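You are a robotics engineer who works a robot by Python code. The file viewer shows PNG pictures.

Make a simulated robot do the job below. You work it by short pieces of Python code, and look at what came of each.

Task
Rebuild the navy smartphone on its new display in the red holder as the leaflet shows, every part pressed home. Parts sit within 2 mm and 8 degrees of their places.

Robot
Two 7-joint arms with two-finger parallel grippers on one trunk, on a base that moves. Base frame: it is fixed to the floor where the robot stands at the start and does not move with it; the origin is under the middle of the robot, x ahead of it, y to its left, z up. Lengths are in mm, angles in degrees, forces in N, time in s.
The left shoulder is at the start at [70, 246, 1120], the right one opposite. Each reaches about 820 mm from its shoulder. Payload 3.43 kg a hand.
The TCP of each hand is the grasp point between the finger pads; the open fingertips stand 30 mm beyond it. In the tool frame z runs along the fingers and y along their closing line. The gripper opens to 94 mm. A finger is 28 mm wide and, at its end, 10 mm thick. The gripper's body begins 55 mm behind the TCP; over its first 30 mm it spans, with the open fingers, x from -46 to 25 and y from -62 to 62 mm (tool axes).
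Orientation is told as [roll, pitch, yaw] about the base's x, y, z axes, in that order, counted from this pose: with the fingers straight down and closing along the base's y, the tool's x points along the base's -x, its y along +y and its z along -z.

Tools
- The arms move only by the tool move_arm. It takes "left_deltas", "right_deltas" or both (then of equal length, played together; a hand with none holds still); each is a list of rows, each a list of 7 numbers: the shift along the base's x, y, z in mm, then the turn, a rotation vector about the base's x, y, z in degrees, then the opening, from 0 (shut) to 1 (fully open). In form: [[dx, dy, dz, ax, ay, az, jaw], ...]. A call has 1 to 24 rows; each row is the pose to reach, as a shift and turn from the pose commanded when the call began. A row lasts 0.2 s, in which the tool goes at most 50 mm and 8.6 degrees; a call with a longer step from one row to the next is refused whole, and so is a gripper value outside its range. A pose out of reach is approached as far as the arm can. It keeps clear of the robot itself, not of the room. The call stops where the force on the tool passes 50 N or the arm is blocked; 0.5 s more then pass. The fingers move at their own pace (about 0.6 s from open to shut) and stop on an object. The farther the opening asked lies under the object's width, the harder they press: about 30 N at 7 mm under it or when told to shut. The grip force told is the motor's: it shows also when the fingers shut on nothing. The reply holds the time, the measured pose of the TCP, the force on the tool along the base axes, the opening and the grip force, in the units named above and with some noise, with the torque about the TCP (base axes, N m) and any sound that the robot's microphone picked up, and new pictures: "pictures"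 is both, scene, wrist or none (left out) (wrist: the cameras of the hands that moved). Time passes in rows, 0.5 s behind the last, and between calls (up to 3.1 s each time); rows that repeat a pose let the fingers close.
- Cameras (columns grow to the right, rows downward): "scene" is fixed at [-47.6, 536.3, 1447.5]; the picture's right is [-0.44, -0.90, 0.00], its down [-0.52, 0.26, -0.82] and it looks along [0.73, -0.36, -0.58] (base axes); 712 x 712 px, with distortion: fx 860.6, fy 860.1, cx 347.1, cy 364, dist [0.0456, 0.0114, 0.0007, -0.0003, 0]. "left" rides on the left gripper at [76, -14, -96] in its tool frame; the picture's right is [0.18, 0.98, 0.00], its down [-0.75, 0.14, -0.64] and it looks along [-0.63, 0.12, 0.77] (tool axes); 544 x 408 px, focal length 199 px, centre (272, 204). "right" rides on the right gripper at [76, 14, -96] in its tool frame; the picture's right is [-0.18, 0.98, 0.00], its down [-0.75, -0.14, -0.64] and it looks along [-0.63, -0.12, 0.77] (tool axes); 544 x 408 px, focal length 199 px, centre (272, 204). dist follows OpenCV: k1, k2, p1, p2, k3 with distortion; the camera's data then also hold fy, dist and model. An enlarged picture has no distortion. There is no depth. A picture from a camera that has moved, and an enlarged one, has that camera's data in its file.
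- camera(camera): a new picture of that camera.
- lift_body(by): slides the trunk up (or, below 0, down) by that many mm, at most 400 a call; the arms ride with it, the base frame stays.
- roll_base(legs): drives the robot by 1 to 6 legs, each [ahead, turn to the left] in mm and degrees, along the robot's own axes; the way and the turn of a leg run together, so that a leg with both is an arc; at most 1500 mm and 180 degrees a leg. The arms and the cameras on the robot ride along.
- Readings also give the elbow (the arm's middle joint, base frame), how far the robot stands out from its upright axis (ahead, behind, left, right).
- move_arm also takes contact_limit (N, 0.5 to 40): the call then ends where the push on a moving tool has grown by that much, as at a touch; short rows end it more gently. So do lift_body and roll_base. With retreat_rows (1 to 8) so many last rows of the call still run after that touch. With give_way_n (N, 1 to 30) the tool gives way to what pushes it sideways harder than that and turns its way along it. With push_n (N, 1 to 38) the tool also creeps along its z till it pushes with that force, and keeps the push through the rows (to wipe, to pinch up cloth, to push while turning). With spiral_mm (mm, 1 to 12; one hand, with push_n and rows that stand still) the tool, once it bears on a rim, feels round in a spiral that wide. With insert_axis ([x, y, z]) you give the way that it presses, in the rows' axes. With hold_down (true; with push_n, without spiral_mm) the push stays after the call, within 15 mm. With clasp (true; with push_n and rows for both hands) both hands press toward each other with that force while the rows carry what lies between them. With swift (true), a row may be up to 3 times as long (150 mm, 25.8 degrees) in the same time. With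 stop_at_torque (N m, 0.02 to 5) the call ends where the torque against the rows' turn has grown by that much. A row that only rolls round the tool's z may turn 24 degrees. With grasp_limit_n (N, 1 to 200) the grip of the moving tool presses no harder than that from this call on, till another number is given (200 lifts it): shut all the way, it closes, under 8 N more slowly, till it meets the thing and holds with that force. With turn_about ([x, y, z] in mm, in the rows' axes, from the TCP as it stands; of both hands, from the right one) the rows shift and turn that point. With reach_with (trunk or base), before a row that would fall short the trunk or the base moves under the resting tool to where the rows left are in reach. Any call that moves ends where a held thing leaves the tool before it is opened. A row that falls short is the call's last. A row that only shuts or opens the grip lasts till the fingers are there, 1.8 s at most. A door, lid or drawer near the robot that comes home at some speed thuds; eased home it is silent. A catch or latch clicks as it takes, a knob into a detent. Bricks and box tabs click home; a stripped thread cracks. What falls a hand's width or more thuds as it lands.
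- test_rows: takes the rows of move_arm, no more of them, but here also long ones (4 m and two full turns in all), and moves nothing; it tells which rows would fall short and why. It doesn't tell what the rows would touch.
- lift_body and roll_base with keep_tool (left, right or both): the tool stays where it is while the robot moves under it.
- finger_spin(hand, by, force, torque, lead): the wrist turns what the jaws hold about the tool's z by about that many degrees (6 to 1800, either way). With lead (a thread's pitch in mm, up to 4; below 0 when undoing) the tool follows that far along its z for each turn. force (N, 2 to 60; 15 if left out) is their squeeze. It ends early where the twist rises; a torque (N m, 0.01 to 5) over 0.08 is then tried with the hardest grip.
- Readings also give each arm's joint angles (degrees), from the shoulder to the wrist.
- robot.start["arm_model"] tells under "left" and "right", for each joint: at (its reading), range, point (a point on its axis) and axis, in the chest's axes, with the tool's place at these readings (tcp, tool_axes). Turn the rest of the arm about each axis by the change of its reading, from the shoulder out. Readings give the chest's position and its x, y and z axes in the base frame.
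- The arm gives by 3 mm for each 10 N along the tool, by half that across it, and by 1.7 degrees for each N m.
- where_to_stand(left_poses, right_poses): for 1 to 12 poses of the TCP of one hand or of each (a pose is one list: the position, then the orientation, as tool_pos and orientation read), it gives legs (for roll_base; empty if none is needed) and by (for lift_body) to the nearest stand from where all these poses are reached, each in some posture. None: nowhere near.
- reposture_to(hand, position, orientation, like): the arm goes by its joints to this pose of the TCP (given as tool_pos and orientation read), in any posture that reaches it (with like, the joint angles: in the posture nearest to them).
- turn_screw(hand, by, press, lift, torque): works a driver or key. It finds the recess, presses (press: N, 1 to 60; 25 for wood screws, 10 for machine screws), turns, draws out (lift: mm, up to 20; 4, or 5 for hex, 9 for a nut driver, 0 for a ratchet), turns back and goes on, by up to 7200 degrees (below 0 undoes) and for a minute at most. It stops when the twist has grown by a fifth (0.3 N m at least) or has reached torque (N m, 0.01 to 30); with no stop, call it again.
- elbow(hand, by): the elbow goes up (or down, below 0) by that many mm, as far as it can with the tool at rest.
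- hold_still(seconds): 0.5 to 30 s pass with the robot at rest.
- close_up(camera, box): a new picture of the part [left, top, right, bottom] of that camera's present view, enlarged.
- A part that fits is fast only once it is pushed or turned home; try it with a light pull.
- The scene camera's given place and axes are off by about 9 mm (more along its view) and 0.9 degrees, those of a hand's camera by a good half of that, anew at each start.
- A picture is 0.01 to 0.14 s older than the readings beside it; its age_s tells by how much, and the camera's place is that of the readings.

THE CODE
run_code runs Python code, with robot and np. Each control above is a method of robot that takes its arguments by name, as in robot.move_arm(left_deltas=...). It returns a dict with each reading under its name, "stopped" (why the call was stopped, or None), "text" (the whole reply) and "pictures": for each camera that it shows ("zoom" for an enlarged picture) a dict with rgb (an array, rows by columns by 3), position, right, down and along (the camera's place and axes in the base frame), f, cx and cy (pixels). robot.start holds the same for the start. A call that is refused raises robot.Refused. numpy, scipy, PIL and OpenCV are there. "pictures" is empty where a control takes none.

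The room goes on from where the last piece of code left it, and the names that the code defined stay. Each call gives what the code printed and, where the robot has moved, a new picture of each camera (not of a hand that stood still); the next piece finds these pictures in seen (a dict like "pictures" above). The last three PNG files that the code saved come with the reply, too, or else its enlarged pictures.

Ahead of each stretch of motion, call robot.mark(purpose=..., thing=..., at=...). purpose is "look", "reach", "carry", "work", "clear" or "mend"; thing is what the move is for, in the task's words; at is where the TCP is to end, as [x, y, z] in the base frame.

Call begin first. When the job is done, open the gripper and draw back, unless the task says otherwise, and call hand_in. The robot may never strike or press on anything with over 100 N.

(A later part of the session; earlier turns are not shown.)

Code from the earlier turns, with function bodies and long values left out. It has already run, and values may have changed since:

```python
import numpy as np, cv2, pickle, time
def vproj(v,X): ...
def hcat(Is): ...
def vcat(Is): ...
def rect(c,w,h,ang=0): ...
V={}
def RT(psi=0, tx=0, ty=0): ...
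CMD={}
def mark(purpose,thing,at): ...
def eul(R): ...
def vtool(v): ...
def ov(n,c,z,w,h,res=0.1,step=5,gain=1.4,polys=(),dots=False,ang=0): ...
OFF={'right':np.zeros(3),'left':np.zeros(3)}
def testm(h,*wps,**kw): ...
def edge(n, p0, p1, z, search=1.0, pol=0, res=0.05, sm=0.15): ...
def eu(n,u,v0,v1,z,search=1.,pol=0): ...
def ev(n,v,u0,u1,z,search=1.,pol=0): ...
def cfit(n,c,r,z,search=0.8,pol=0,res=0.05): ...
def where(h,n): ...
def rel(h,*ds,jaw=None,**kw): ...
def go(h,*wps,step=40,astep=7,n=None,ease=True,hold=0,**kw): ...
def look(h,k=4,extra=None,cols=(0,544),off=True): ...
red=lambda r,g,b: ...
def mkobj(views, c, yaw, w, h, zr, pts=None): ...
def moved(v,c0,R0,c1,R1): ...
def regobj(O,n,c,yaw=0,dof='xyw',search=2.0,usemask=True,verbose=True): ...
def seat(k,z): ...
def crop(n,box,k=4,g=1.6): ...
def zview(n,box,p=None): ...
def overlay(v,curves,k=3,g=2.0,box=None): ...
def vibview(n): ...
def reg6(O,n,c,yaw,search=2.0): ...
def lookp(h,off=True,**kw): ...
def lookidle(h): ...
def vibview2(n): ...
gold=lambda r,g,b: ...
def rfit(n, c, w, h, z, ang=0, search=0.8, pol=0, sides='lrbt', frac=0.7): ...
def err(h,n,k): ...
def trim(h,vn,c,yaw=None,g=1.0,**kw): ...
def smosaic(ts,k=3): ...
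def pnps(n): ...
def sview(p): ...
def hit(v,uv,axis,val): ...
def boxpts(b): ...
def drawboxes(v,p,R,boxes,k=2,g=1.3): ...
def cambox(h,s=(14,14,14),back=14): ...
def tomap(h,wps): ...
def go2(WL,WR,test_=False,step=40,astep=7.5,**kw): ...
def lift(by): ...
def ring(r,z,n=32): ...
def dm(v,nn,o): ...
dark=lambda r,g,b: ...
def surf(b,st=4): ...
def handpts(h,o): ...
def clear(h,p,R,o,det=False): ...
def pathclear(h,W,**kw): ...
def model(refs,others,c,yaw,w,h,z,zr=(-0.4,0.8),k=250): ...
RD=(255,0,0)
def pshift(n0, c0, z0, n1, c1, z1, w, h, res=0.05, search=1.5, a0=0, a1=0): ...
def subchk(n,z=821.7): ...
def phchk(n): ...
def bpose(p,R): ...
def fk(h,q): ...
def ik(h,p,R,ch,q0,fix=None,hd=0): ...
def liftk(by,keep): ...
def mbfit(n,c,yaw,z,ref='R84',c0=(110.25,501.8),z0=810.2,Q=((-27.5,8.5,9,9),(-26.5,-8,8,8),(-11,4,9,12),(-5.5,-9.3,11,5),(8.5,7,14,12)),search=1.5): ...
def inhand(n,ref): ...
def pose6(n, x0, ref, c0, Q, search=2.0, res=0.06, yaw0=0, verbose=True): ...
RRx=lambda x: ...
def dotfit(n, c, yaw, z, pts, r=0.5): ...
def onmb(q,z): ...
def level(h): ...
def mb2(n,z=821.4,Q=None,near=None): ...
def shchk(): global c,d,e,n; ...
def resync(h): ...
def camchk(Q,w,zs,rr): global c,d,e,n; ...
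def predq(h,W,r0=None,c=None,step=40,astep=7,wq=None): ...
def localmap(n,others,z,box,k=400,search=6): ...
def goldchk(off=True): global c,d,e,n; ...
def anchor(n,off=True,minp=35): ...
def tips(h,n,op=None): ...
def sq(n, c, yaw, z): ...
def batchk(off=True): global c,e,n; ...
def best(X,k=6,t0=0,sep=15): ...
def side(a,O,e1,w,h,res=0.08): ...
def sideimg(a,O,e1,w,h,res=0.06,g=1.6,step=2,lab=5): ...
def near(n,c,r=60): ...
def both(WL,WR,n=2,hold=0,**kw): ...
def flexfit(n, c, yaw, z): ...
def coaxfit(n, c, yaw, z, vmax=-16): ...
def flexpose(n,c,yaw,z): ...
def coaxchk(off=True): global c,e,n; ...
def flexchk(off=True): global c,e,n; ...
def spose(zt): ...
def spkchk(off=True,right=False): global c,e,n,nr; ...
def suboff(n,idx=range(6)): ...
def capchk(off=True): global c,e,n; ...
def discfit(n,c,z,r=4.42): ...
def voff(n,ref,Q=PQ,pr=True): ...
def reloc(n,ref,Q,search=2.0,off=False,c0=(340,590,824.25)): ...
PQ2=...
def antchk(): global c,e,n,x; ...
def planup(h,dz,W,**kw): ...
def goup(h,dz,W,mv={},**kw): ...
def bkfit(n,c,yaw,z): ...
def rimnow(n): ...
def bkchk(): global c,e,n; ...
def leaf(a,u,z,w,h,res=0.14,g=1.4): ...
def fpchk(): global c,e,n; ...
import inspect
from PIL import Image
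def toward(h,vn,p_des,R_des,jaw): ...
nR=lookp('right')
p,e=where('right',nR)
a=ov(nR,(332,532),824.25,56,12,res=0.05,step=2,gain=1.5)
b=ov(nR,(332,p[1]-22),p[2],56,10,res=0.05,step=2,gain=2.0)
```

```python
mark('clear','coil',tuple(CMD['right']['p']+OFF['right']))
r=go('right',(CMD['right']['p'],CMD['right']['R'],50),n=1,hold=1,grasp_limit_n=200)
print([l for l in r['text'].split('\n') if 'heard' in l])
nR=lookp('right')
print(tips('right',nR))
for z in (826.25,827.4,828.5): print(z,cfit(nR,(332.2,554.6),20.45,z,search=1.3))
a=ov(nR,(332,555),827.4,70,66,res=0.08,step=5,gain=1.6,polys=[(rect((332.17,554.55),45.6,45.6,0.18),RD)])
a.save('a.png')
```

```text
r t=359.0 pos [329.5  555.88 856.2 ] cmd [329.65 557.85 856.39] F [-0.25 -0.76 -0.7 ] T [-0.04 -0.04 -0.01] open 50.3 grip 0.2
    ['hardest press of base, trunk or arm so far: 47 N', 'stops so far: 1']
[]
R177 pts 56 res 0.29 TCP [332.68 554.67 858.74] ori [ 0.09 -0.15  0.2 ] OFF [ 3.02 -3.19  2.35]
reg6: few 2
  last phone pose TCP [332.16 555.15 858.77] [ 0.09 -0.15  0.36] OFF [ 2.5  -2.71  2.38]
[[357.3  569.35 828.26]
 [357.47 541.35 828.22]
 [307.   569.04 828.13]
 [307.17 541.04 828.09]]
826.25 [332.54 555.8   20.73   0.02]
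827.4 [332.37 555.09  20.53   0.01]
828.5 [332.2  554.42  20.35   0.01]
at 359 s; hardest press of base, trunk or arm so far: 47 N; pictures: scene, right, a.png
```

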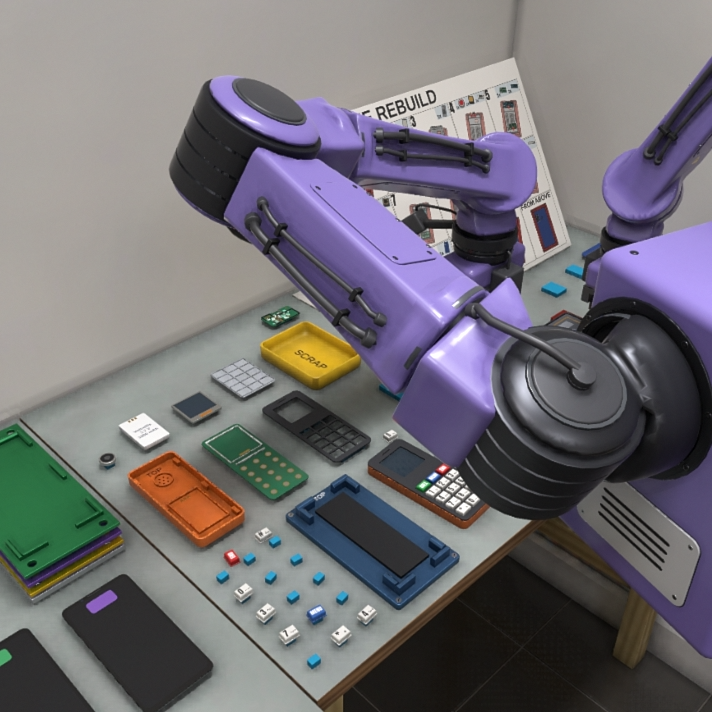

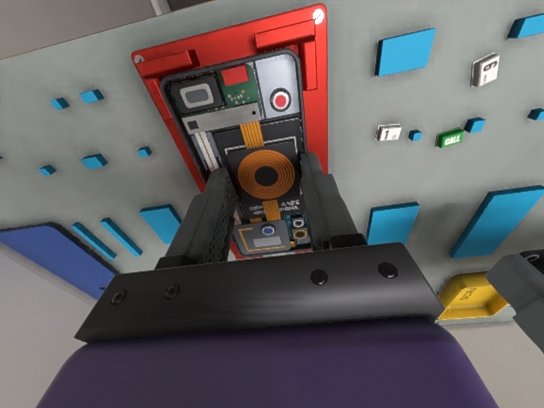

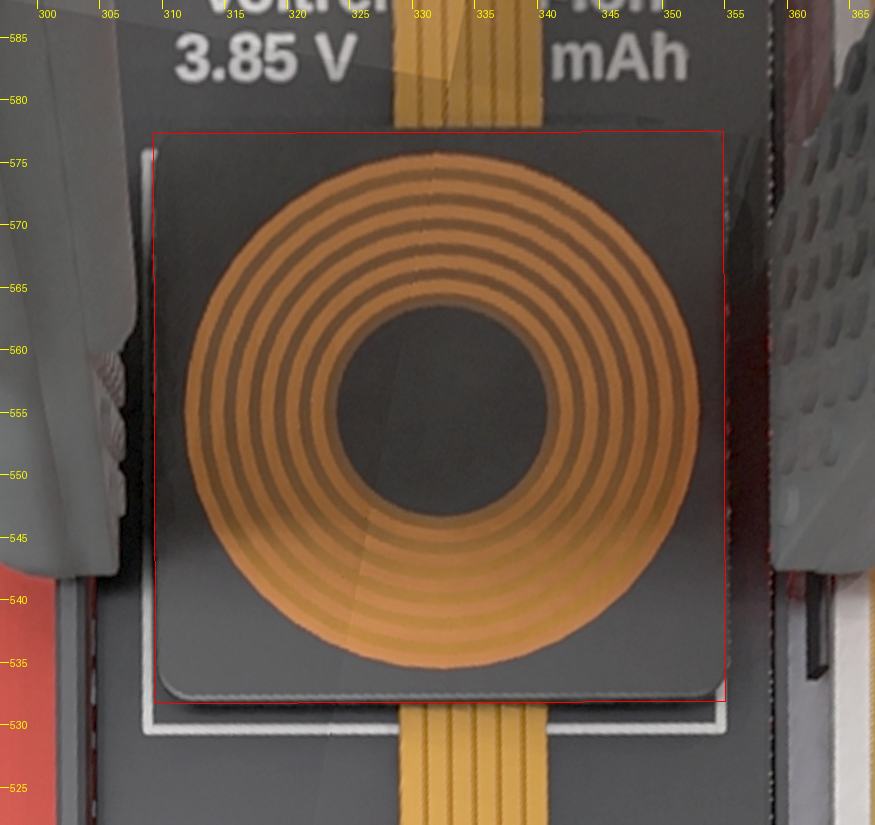

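```python
mark('work','coil',(332.3,554.9,857))
p0=CMD['right']['p'].copy(); R0=CMD['right']['R'].copy()
r=go('right',(p0+[0,0,3.5],R0,50),(p0+[-0.1,-0.1,4.5],R0,0),n=2,hold=1)
r=rel('right',(0,0,-12),n=5,contact_limit=15)
print(r['stopped'],[l for l in r['text'].split('\n') if 'heard' in l])
nR=lookp('right')
print(tips('right',nR))
for z in (826.25,827.4): print(z,cfit(nR,(332.2,554.6),20.45,z,search=1.3))
a=ov(nR,(332,555),826.25,70,66,res=0.08,step=5,gain=1.6,polys=[(rect((332.17,554.55),45.6,45.6,0.18),RD)])
a.save('a.png')
```

```text
r t=359.9 pos [330.04 555.92 863.  ] cmd [329.55 557.75 860.89] F [0.6  0.54 0.  ] T [-0.02 -0.02  0.02] open 0.0 grip 21.1
    ['hardest press of base, trunk or arm so far: 47 N', 'stops so far: 1']
r t=361.2 pos [328.87 556.2  854.3 ] cmd [329.55 557.75 848.89] F [ 0.7  -0.75 12.9 ] T [-0.05 -0.04  0.  ] open 0.0 grip 20.7
    ['heard: snap', 'hardest press of base, trunk or arm so far: 47 N', 'stops so far: 1']
None ['heard: snap']
R178 pts 56 res 0.27 TCP [332.  554.3 856.7] ori [ 0.23 -0.25  0.23] OFF [ 2.44 -3.45  7.81]
reg6: few 2
  last phone pose TCP [331.48 554.78 856.73] [ 0.23 -0.25  0.39] OFF [ 1.93 -2.98  7.84]
[[331.52 568.9  826.19]
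 [331.71 540.9  826.08]
 [331.52 568.9  826.19]
 [331.71 540.9  826.08]]
826.25 [332.17 554.62  20.48   0.05]
827.4 [331.99 553.89  20.29   0.01]
at 361 s; hardest press of base, trunk or arm so far: 47 N; pictures: scene, right, a.png
```

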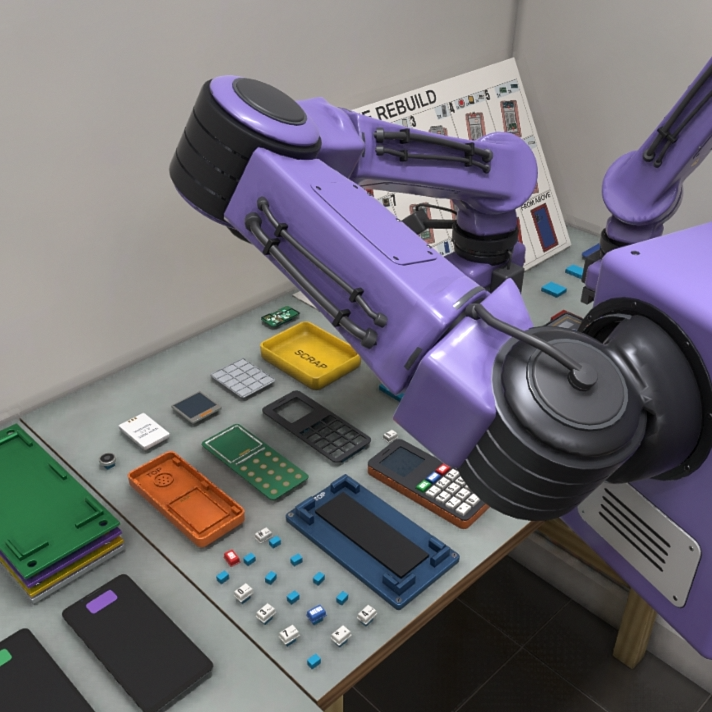

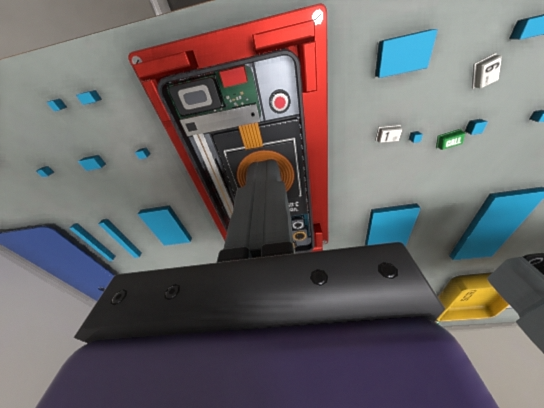

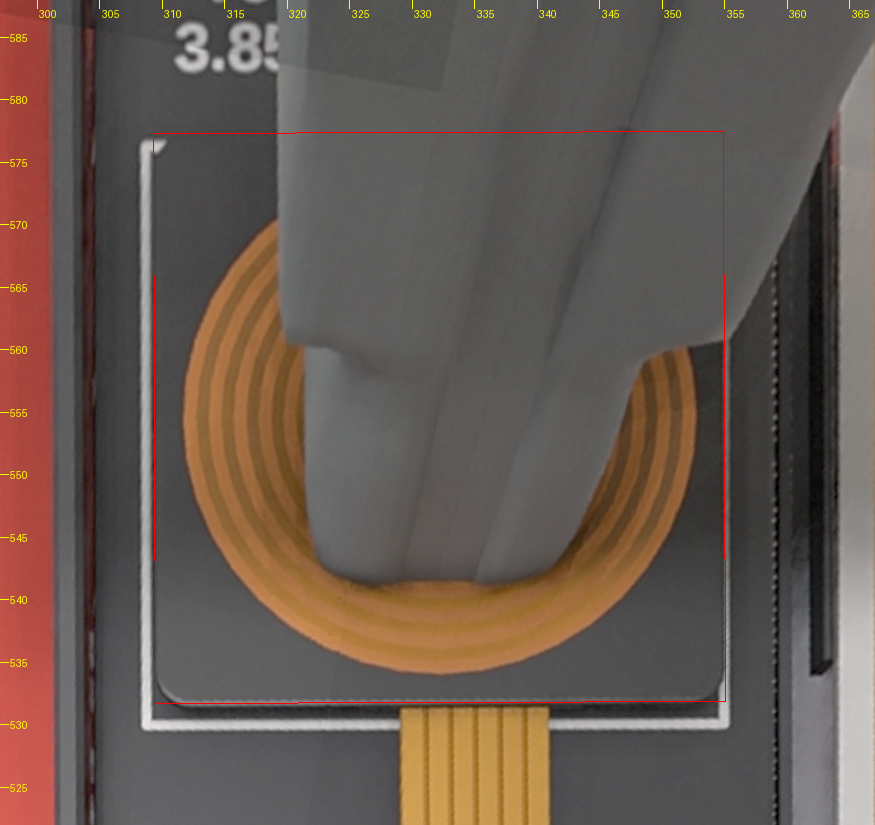

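```python
OFF['right']=np.array([2.6,-3.2,2.6])
for tx in (0,1,2,3,-1,-2):
    R=RT(0,tx,0)
    print(tx,eul(R),clear('right',np.array([601.8,663.4,839.]),R,83,det=True))
hp=handpts('right',83) if handpts.__code__.co_argcount==2 else None
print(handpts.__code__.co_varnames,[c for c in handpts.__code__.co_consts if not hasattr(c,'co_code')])
Image.open('lf1.png').save('b.png')
a=ov('R177',(340,566),824.25,100,185,res=0.14,step=10,gain=1.5)
b=ov('R178',(340,566),824.25,100,185,res=0.14,step=10,gain=1.5)
hcat([a,b]).save('a.png')
```

```text
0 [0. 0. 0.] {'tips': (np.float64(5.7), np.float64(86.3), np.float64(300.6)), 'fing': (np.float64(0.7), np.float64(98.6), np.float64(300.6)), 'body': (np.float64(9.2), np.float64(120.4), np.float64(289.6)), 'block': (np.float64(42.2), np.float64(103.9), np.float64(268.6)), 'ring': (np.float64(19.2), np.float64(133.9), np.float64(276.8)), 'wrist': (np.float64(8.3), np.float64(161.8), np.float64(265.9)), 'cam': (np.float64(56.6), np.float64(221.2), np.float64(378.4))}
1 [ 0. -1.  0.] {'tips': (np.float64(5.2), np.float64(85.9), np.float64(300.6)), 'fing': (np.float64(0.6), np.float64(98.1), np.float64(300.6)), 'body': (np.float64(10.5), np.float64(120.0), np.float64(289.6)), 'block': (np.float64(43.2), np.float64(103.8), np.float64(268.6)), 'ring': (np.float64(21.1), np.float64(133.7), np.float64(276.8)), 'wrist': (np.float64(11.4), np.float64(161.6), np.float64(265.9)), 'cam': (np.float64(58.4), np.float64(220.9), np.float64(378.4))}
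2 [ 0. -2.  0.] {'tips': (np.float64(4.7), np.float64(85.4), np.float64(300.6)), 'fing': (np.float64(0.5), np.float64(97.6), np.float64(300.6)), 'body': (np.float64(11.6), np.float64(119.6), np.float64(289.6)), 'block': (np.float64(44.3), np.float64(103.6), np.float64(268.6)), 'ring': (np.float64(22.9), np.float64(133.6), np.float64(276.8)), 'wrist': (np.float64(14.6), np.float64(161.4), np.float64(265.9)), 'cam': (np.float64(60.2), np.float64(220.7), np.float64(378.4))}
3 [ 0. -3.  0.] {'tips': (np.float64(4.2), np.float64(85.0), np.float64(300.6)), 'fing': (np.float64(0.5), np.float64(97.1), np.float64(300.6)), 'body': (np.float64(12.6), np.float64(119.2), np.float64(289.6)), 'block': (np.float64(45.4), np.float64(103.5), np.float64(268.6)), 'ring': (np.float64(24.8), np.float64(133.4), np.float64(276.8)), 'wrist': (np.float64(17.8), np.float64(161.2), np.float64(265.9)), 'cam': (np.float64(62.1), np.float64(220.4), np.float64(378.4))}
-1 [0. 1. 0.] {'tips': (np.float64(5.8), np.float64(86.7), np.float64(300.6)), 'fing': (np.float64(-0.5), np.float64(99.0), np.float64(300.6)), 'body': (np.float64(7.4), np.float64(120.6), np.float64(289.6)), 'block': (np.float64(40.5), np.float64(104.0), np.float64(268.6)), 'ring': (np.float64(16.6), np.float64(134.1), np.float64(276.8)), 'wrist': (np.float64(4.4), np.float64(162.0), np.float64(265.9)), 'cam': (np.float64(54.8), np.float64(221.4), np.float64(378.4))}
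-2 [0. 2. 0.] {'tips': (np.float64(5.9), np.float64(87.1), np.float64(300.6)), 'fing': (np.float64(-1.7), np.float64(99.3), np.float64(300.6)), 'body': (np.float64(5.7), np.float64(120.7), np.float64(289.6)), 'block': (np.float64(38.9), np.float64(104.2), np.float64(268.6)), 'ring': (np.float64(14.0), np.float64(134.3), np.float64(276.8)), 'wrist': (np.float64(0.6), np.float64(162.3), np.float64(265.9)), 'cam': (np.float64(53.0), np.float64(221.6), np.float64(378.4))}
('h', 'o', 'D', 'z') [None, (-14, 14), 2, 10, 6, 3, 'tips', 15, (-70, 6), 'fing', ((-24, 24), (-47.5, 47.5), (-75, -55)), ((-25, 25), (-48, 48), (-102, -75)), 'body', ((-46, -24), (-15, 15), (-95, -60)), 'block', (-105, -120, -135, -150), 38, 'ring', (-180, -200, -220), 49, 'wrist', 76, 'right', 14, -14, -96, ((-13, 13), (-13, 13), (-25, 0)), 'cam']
at 361 s; hardest press of base, trunk or arm so far: 47 N; pictures: b.png, a.png
```

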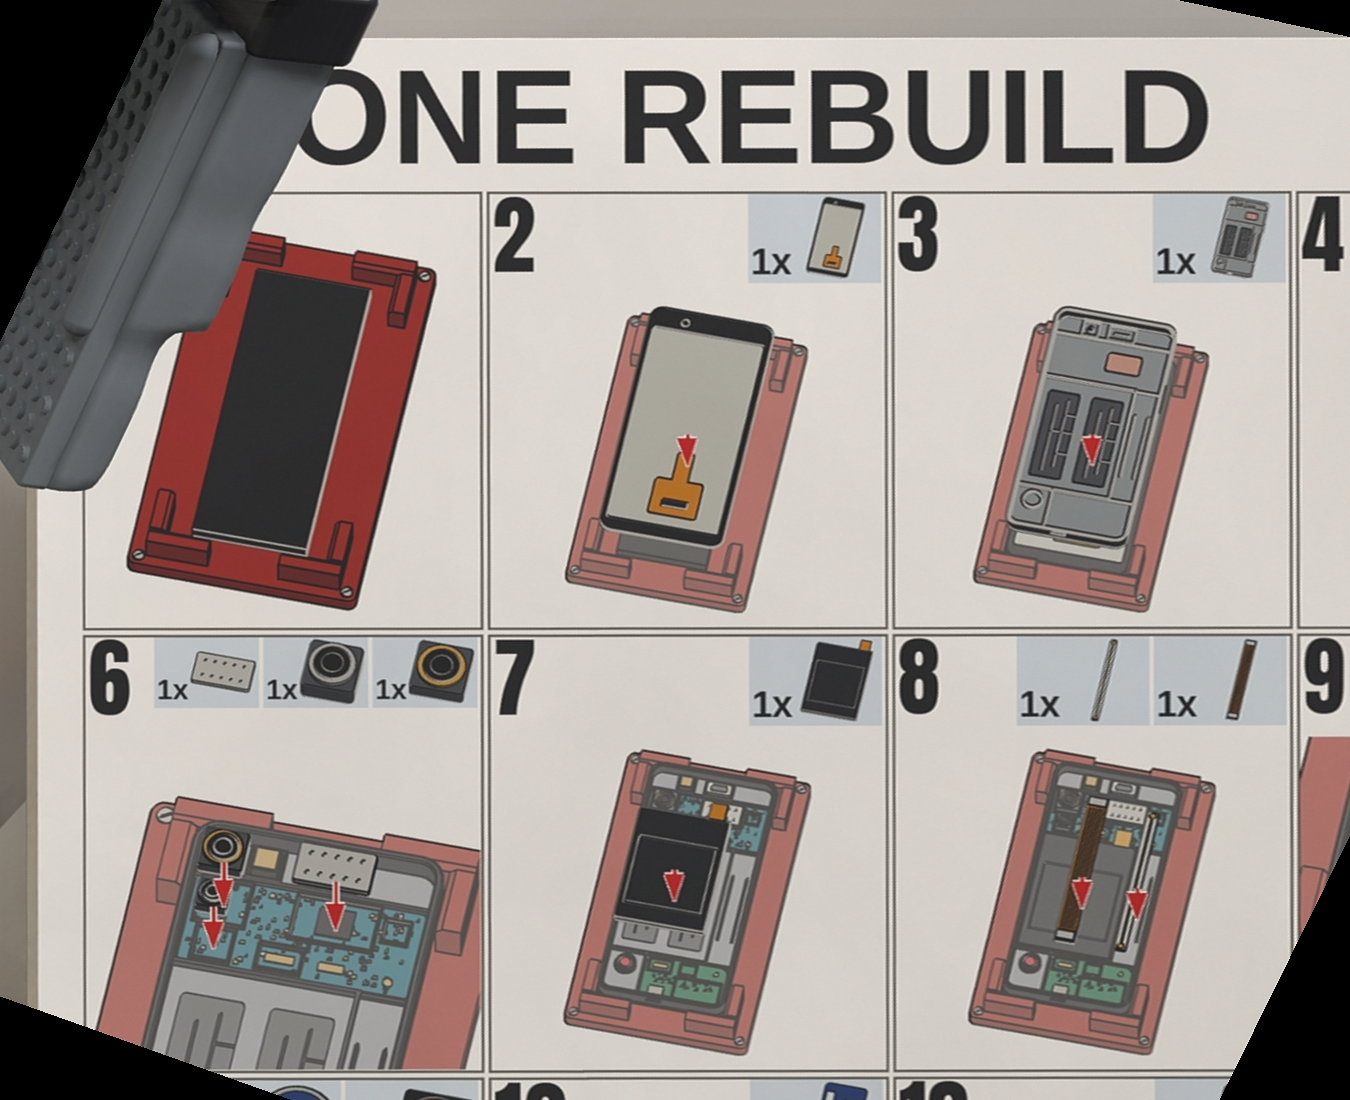

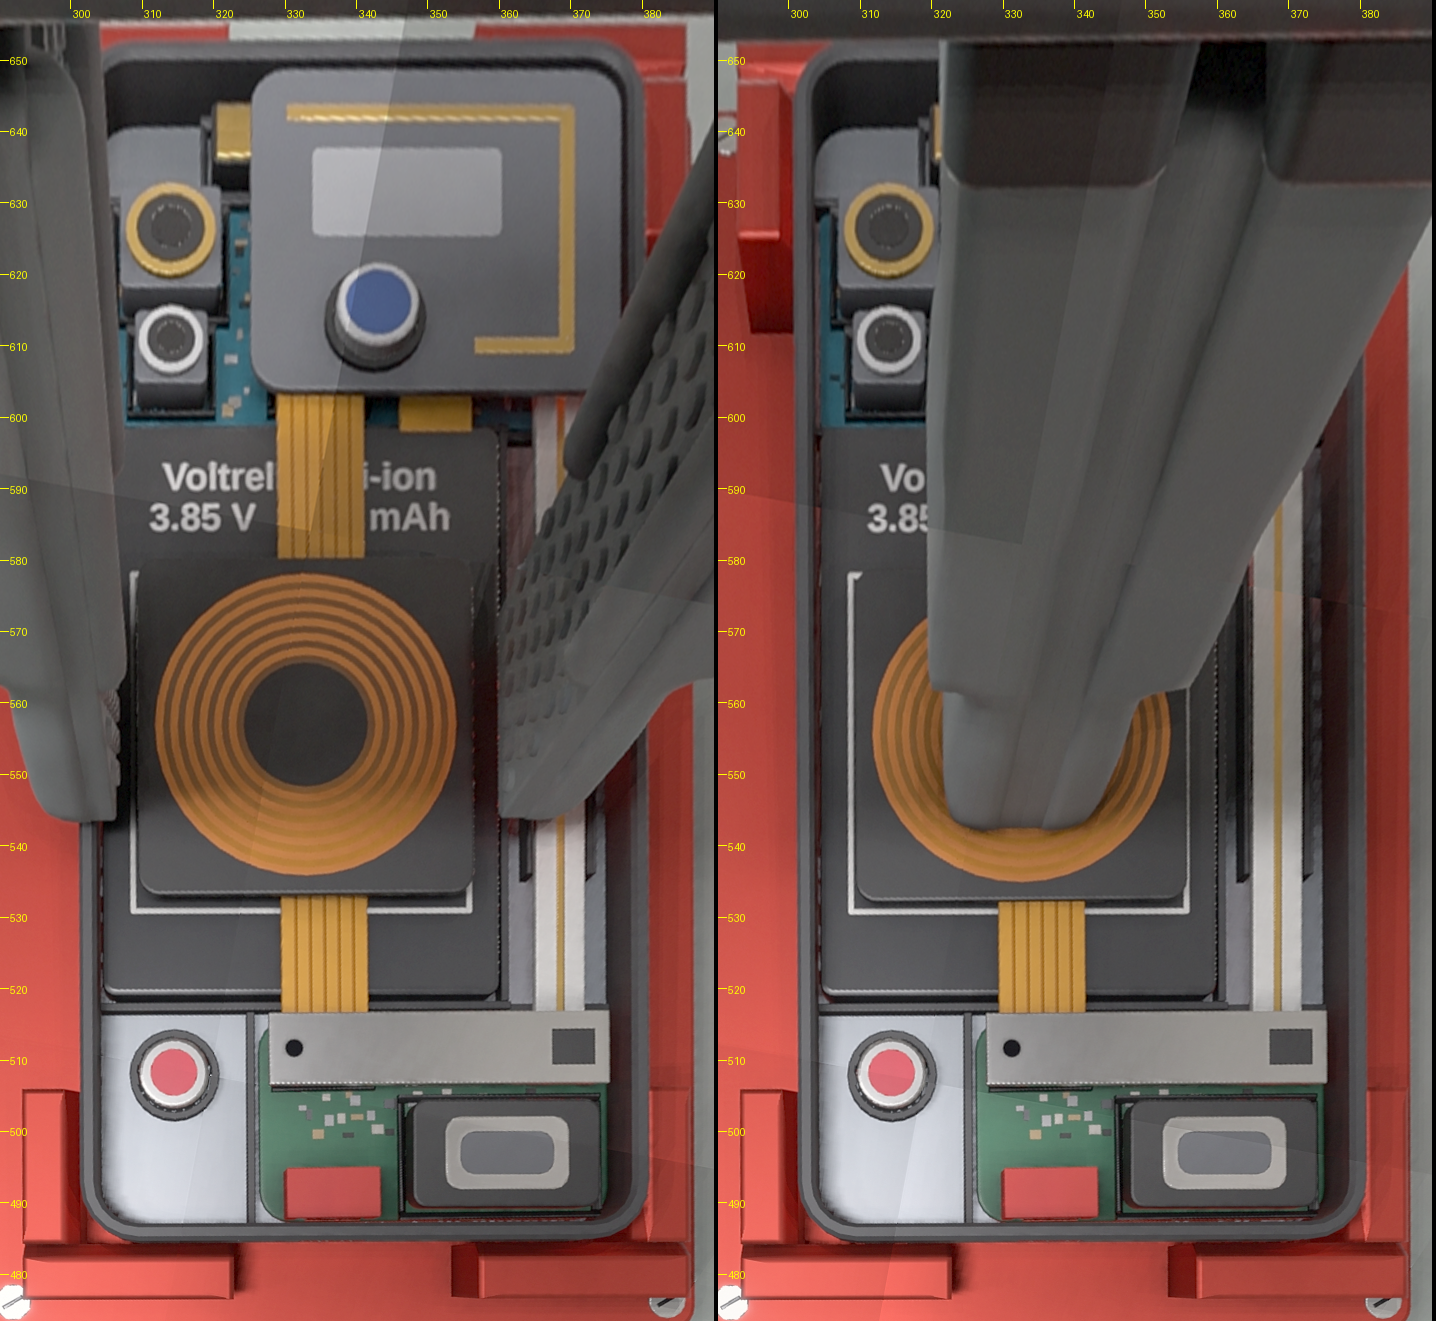

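```python
print(best(np.array([659,640,802.]),k=10))
print(best(np.array([659,700,802.]),k=10))
bs=best(np.array([650,660,802.]),k=4)
ims=[]
for n in bs:
    n=n if isinstance(n,str) else n[0] if isinstance(n[0],str) else n[1]
    print(n,V[n]['o'])
    ims.append(ov(n,(630,665),802,110,220,res=0.3,step=10,gain=1.6))
hcat(ims).save('a.png')
```

```text
R97 0.24 [527. 563. 926.]
R169 0.245 [481. 589. 977.]
R125 0.259 [527. 542. 931.]
R9 0.391 [323. 492. 935.]
R132 0.396 [362. 485. 946.]
R127 0.404 [352. 484. 958.]
R135 0.407 [464. 472. 976.]
R141 0.419 [484. 459. 974.]
R176 0.423 [314. 479. 951.]
R64 0.425 [281. 494. 974.]
['R97', 'R169', 'R125', 'R9', 'R132', 'R127', 'R135', 'R141', 'R176', 'R64']
R97 0.22 [527. 563. 926.]
R150 0.233 [432. 637. 931.]
R169 0.323 [481. 589. 977.]
R62 0.396 [325. 555. 947.]
R48 0.397 [306. 555. 945.]
R99 0.417 [330. 542. 953.]
R3 0.518 [ 289.  511. 1030.]
R64 0.518 [281. 494. 974.]
R1 0.773 [ 361.  432. 1146.]
['R97', 'R150', 'R169', 'R62', 'R48', 'R99', 'R3', 'R64', 'R1']
R97 0.222 [527. 563. 926.]
R169 0.268 [481. 589. 977.]
R125 0.285 [527. 542. 931.]
R60 0.338 [326. 555. 954.]
R97 [526.81 562.94 925.66]
R169 [480.88 588.57 977.04]
R125 [526.76 541.94 931.36]
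R60 [325.63 555.15 954.08]
at 361 s; hardest press of base, trunk or arm so far: 47 N; pictures: a.png
```

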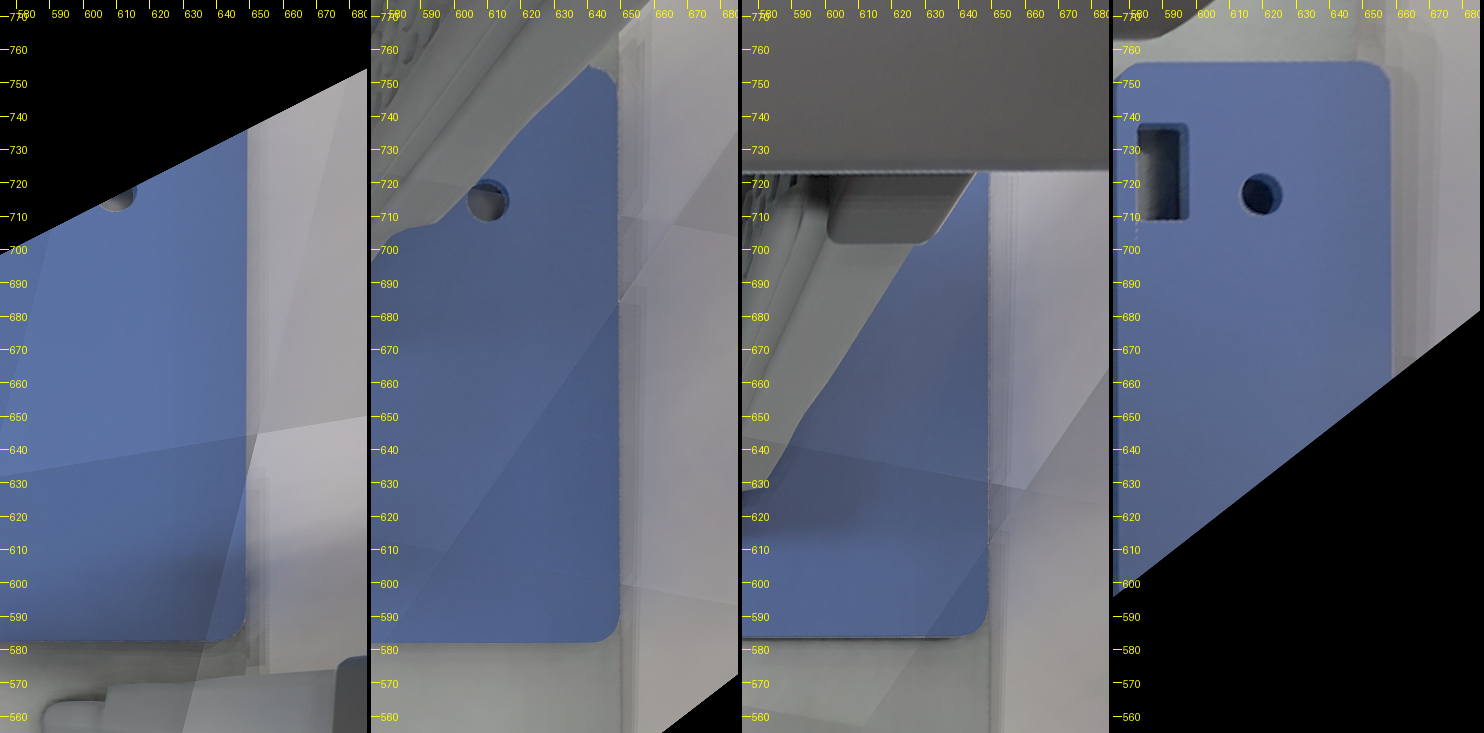

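```python
W=[((345,560,880),RT(0),10),((430,594,890),RT(0),45),((545,645,880),RT(0),81),((588,661,860),RT(0),81),((597,663.4,847),RT(0),81)]
print(pathclear('right',W))
print(predq('right',W)[:,:3])
print(testm('right',((332,554.3,868),RT(0.2),0),*W,((601.8,663.4,838),RT(0),81)))
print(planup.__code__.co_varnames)
Image.new('RGB',(8,8)).save('a.png')
```

```text
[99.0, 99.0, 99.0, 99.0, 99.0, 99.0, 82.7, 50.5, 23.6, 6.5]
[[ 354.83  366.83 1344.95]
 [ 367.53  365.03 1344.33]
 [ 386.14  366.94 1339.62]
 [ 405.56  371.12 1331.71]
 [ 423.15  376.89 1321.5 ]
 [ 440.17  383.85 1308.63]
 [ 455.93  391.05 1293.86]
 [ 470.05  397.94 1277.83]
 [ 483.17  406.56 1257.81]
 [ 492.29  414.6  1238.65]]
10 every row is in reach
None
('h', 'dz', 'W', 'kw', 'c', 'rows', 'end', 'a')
at 361 s; hardest press of base, trunk or arm so far: 47 N; pictures: scene, a.png
```

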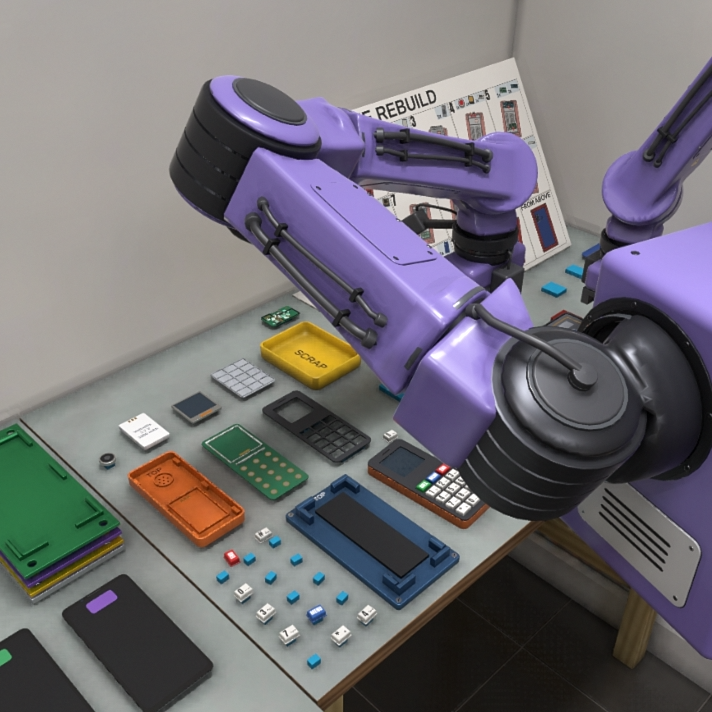

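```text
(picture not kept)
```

```python
mark('reach','navy back cover',(597,663.4,847))
r=goup('right',16,W,step=32)
print(r['stopped'],[l for l in r['text'].split('\n') if 'heard' in l])
nR=look('right')
print(tips('right',nR))
a=ov(nR,(610,660),810.3,130,190,res=0.15,step=10,gain=1.5,polys=[(rect((601.8,663.4),77.8,163.6,0),RD)])
a.save('a.png')
```

```text
r t=364.1 pos [593.74 665.6  845.  ] cmd [594.4 666.6 844.4] F [-0.39  0.76 -0.2 ] T [-0.03  0.02  0.  ] open 81.0 grip 0.0
    ['hardest press of base, trunk or arm so far: 47 N', 'stops so far: 1']
None []
few points 0
few points 0
R179 pts 0 res 9.00 TCP [597.04 664.4  849.1 ] ori [-0.1  0.3 -0.2] OFF [ 2.64 -2.2   4.7 ]
[[637.43 678.21 818.26]
 [637.33 650.21 818.31]
 [556.43 678.49 818.69]
 [556.33 650.49 818.74]]
at 364 s; hardest press of base, trunk or arm so far: 47 N; pictures: scene, right, a.png
```

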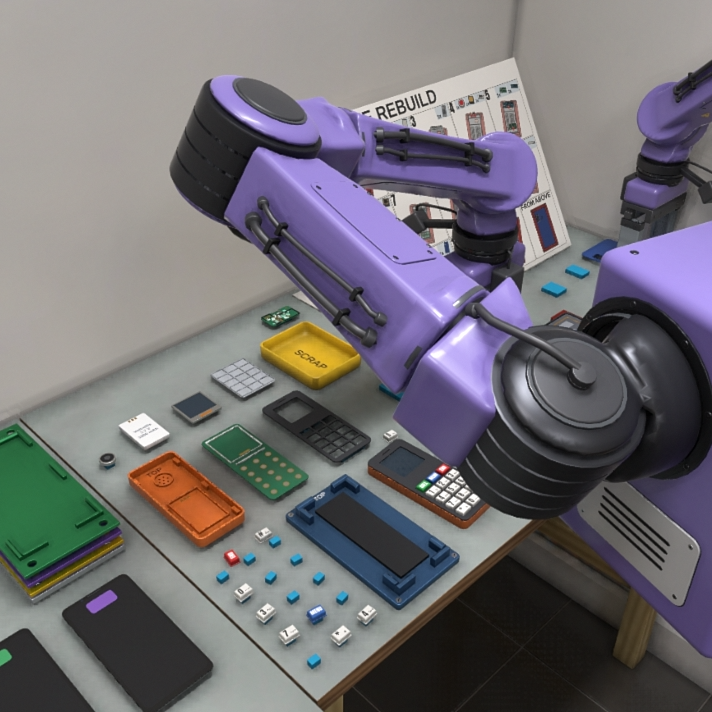

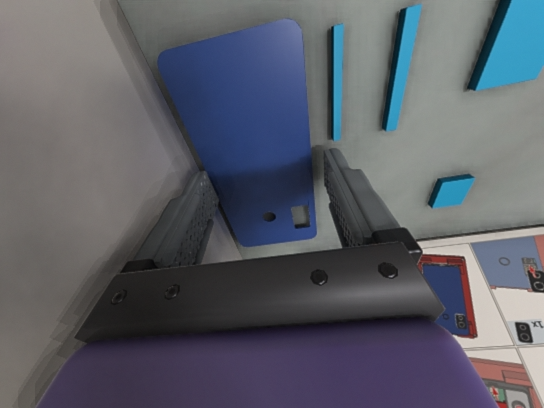

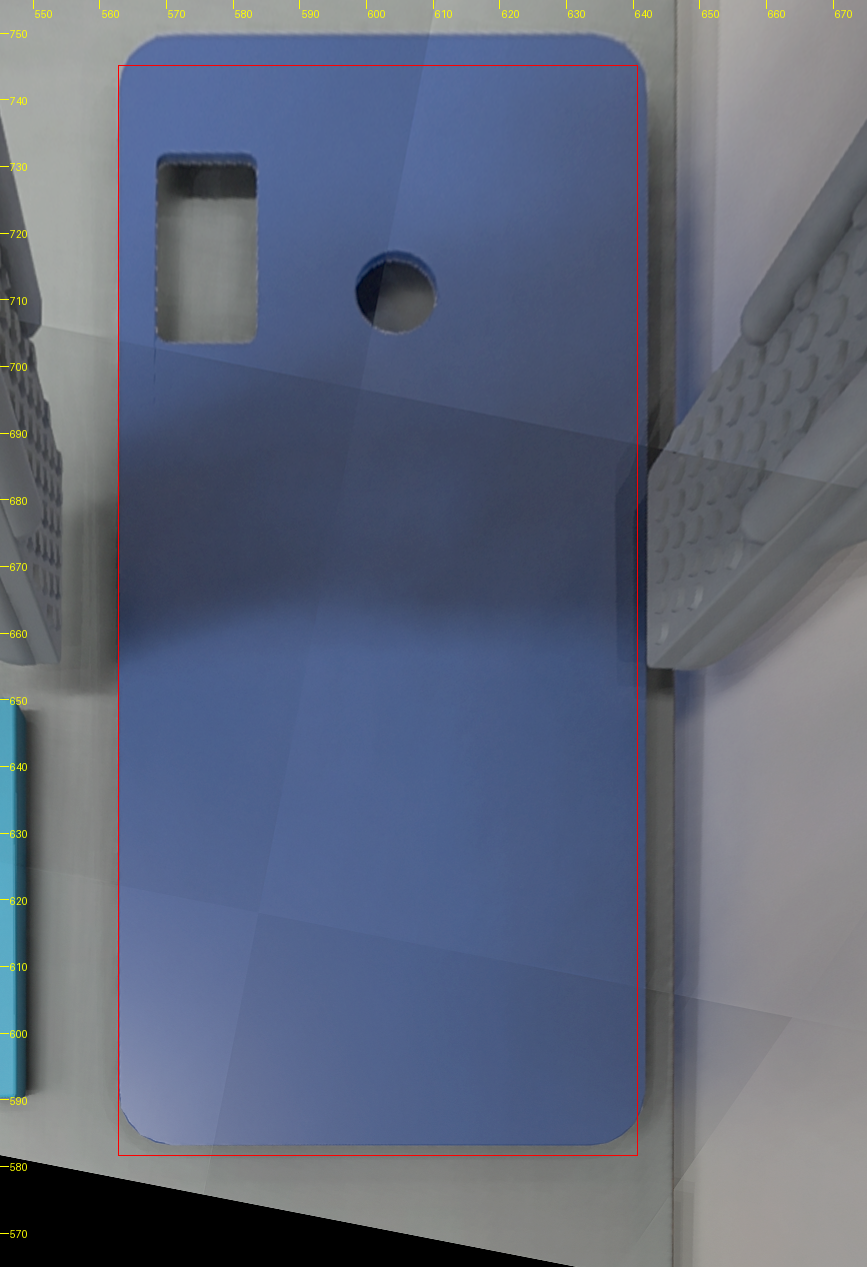

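```python
a=ov('R179',(490,660),808.3,150,200,res=0.25,step=10,gain=1.3)
b=ov('R169',(490,660),808.3,150,200,res=0.25,step=10,gain=1.3)
c=ov('R170',(490,660),808.3,150,200,res=0.25,step=10,gain=1.3)
hcat([a,b,c]).save('a.png')
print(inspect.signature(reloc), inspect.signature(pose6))
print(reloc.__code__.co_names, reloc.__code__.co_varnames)
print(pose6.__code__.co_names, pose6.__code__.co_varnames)
print(PQ2)
```

```text
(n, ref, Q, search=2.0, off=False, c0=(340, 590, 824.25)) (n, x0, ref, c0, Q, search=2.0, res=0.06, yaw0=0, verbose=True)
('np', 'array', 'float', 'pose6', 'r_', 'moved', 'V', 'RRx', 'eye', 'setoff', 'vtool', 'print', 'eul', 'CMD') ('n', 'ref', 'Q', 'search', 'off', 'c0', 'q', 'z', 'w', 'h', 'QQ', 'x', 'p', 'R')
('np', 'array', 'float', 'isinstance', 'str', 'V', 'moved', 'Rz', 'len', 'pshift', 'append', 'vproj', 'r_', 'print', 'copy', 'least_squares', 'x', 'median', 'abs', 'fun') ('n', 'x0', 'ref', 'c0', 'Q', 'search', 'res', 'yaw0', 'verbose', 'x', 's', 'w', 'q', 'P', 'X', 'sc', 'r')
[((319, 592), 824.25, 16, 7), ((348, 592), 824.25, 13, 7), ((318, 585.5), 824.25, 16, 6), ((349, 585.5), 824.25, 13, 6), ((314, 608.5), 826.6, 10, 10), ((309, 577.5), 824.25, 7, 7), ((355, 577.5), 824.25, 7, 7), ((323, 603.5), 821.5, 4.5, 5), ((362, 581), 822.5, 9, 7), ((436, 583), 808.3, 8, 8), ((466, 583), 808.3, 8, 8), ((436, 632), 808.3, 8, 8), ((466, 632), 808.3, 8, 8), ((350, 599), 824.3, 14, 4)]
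at 364 s; hardest press of base, trunk or arm so far: 47 N; pictures: a.png
```

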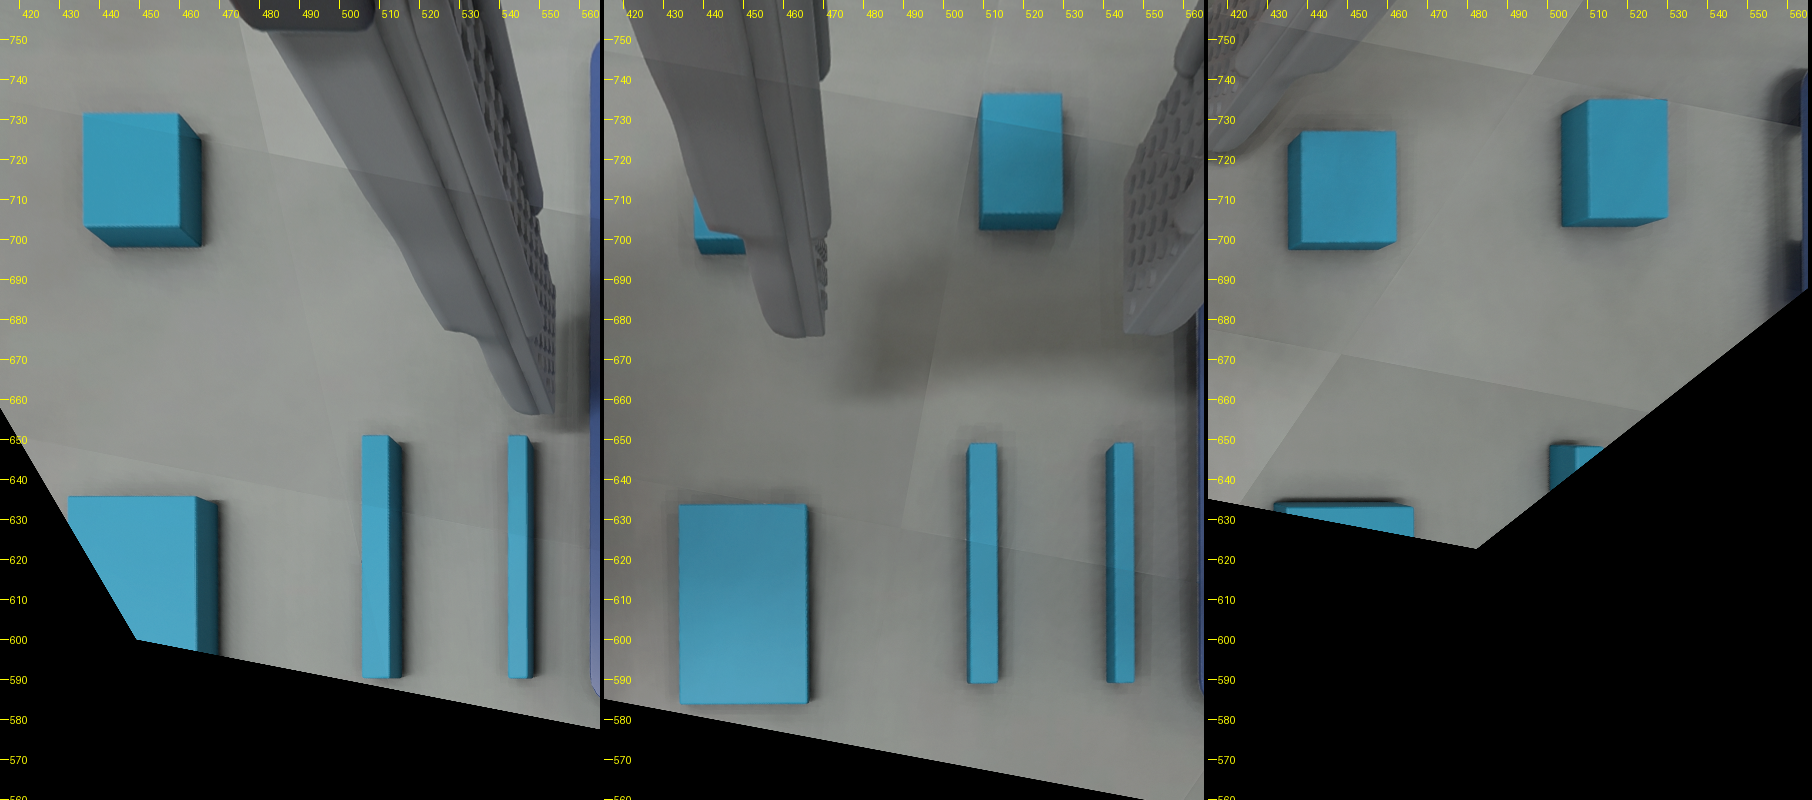

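```python
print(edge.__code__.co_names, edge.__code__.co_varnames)
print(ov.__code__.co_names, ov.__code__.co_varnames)
print(eu('R179',641.9,600,640,810.3,search=1.5), ev('R179',583.2,575,630,810.3,search=1.5), edge('R179',(575,583.2),(630,583.2),810.3,search=1.5))
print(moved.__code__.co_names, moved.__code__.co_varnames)
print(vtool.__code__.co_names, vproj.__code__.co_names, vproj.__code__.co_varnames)
print(V['R179']['R'],V['R179']['o'])
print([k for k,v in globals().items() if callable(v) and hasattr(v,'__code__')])
Image.new('RGB',(8,8)).save('a.png')
```

```text
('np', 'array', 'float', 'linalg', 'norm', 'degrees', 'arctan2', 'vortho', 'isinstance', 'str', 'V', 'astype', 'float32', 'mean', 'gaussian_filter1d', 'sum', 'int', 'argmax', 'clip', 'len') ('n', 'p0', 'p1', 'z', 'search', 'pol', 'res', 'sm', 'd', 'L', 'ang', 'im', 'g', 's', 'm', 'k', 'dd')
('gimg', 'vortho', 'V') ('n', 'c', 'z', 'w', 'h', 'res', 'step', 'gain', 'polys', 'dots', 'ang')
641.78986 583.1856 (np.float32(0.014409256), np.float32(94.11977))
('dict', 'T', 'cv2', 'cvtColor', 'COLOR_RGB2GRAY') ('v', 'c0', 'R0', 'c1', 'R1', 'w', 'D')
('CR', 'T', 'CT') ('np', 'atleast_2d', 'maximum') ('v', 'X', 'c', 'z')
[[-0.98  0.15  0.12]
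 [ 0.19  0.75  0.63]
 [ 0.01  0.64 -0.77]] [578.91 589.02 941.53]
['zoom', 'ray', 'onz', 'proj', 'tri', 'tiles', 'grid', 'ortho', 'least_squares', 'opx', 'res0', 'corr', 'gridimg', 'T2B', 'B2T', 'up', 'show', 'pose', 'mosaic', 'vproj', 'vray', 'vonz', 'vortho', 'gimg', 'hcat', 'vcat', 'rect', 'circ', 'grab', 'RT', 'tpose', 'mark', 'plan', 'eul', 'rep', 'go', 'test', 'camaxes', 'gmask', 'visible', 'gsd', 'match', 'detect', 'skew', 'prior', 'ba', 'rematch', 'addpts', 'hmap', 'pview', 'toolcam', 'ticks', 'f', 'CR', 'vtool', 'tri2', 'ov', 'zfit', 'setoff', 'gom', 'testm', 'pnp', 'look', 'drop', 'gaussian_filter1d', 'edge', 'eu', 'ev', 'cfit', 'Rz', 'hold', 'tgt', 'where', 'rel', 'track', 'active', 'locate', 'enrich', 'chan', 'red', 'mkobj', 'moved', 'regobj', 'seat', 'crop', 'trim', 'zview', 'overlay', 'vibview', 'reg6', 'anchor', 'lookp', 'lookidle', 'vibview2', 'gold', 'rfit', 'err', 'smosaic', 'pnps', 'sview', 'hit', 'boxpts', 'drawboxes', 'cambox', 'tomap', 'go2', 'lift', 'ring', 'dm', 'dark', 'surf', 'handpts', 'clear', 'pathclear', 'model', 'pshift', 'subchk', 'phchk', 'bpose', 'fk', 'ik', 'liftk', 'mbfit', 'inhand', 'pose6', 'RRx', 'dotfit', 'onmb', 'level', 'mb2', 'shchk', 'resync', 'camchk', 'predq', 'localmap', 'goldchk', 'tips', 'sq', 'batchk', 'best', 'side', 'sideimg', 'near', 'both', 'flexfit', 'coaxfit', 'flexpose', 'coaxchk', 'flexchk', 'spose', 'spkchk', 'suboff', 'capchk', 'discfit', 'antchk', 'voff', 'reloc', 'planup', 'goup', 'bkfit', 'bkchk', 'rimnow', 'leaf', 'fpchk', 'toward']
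at 364 s; hardest press of base, trunk or arm so far: 47 N; pictures: a.png
```

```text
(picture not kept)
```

```python
from scipy.optimize import least_squares as LSQ
def emeas(n,kind,val,a0,a1,z,search=1.0,pol=0):
    x=(eu if kind=='u' else ev)(n,val,a0,a1,z,search=search,pol=pol)
    return float(x)
def eray(n,kind,x,a0,a1,z):
    v=V[n]; X=np.array([x,(a0+a1)/2,z]) if kind=='u' else np.array([(a0+a1)/2,x,z])
    return v['R']@(X-v['o'])
v=V['R179']; X=np.array([[600,650,810.]]); c_=v['R']@(X[0]-v['o']); print(vproj(v,X), c_[:2]/c_[2]*v['f']+[v['cx'],v['cy']], (v['R'].T@(X[0]-v['o'])))
# reference pedestal edges
REF=[]
for kind,val,a0,a1,ref in [('u',506.6,595,615,'R169'),('u',506.6,625,645,'R169'),('u',542.8,595,615,'R169'),('u',542.8,625,645,'R169'),('u',547.6,595,615,'R169'),('u',547.6,625,645,'R169'),('u',513.4,595,615,'R169'),('u',513.4,625,645,'R169'),('v',649.2,507.5,512.5,'R169'),('v',649.2,543.5,547,'R169'),('v',589,507.5,512.5,'R169'),('v',589,543.5,547,'R169'),('v',634,440,462,'R169'),('u',466,605,630,'R169'),('u',438.5,703,724,'R170'),('u',462,703,724,'R170'),('v',727.2,441,459,'R170'),('v',699.3,441,459,'R170')]:
    x=emeas(ref,kind,val,a0,a1,808.3,search=0.8); REF.append((kind,x,a0,a1,808.3)); print(kind,val,round(x,2),end=' | ')
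Image.new('RGB',(8,8)).save('a.png')
```

```text
[[1032.79  618.91]] [934.92 629.49] [ -9.86 -35.2  141.87]
u 506.6 506.59 | u 506.6 506.47 | u 542.8 542.76 | u 542.8 542.62 | u 547.6 547.58 | u 547.6 547.38 | u 513.4 513.43 | u 513.4 513.23 | v 649.2 649.25 | v 649.2 649.35 | v 589 589.17 | v 589 589.27 | v 634 633.93 | u 466 465.66 | u 438.5 438.29 | u 462 462.1 | v 727.2 727.18 | v 699.3 699.43 |
at 364 s; hardest press of base, trunk or arm so far: 47 N; pictures: a.png
```

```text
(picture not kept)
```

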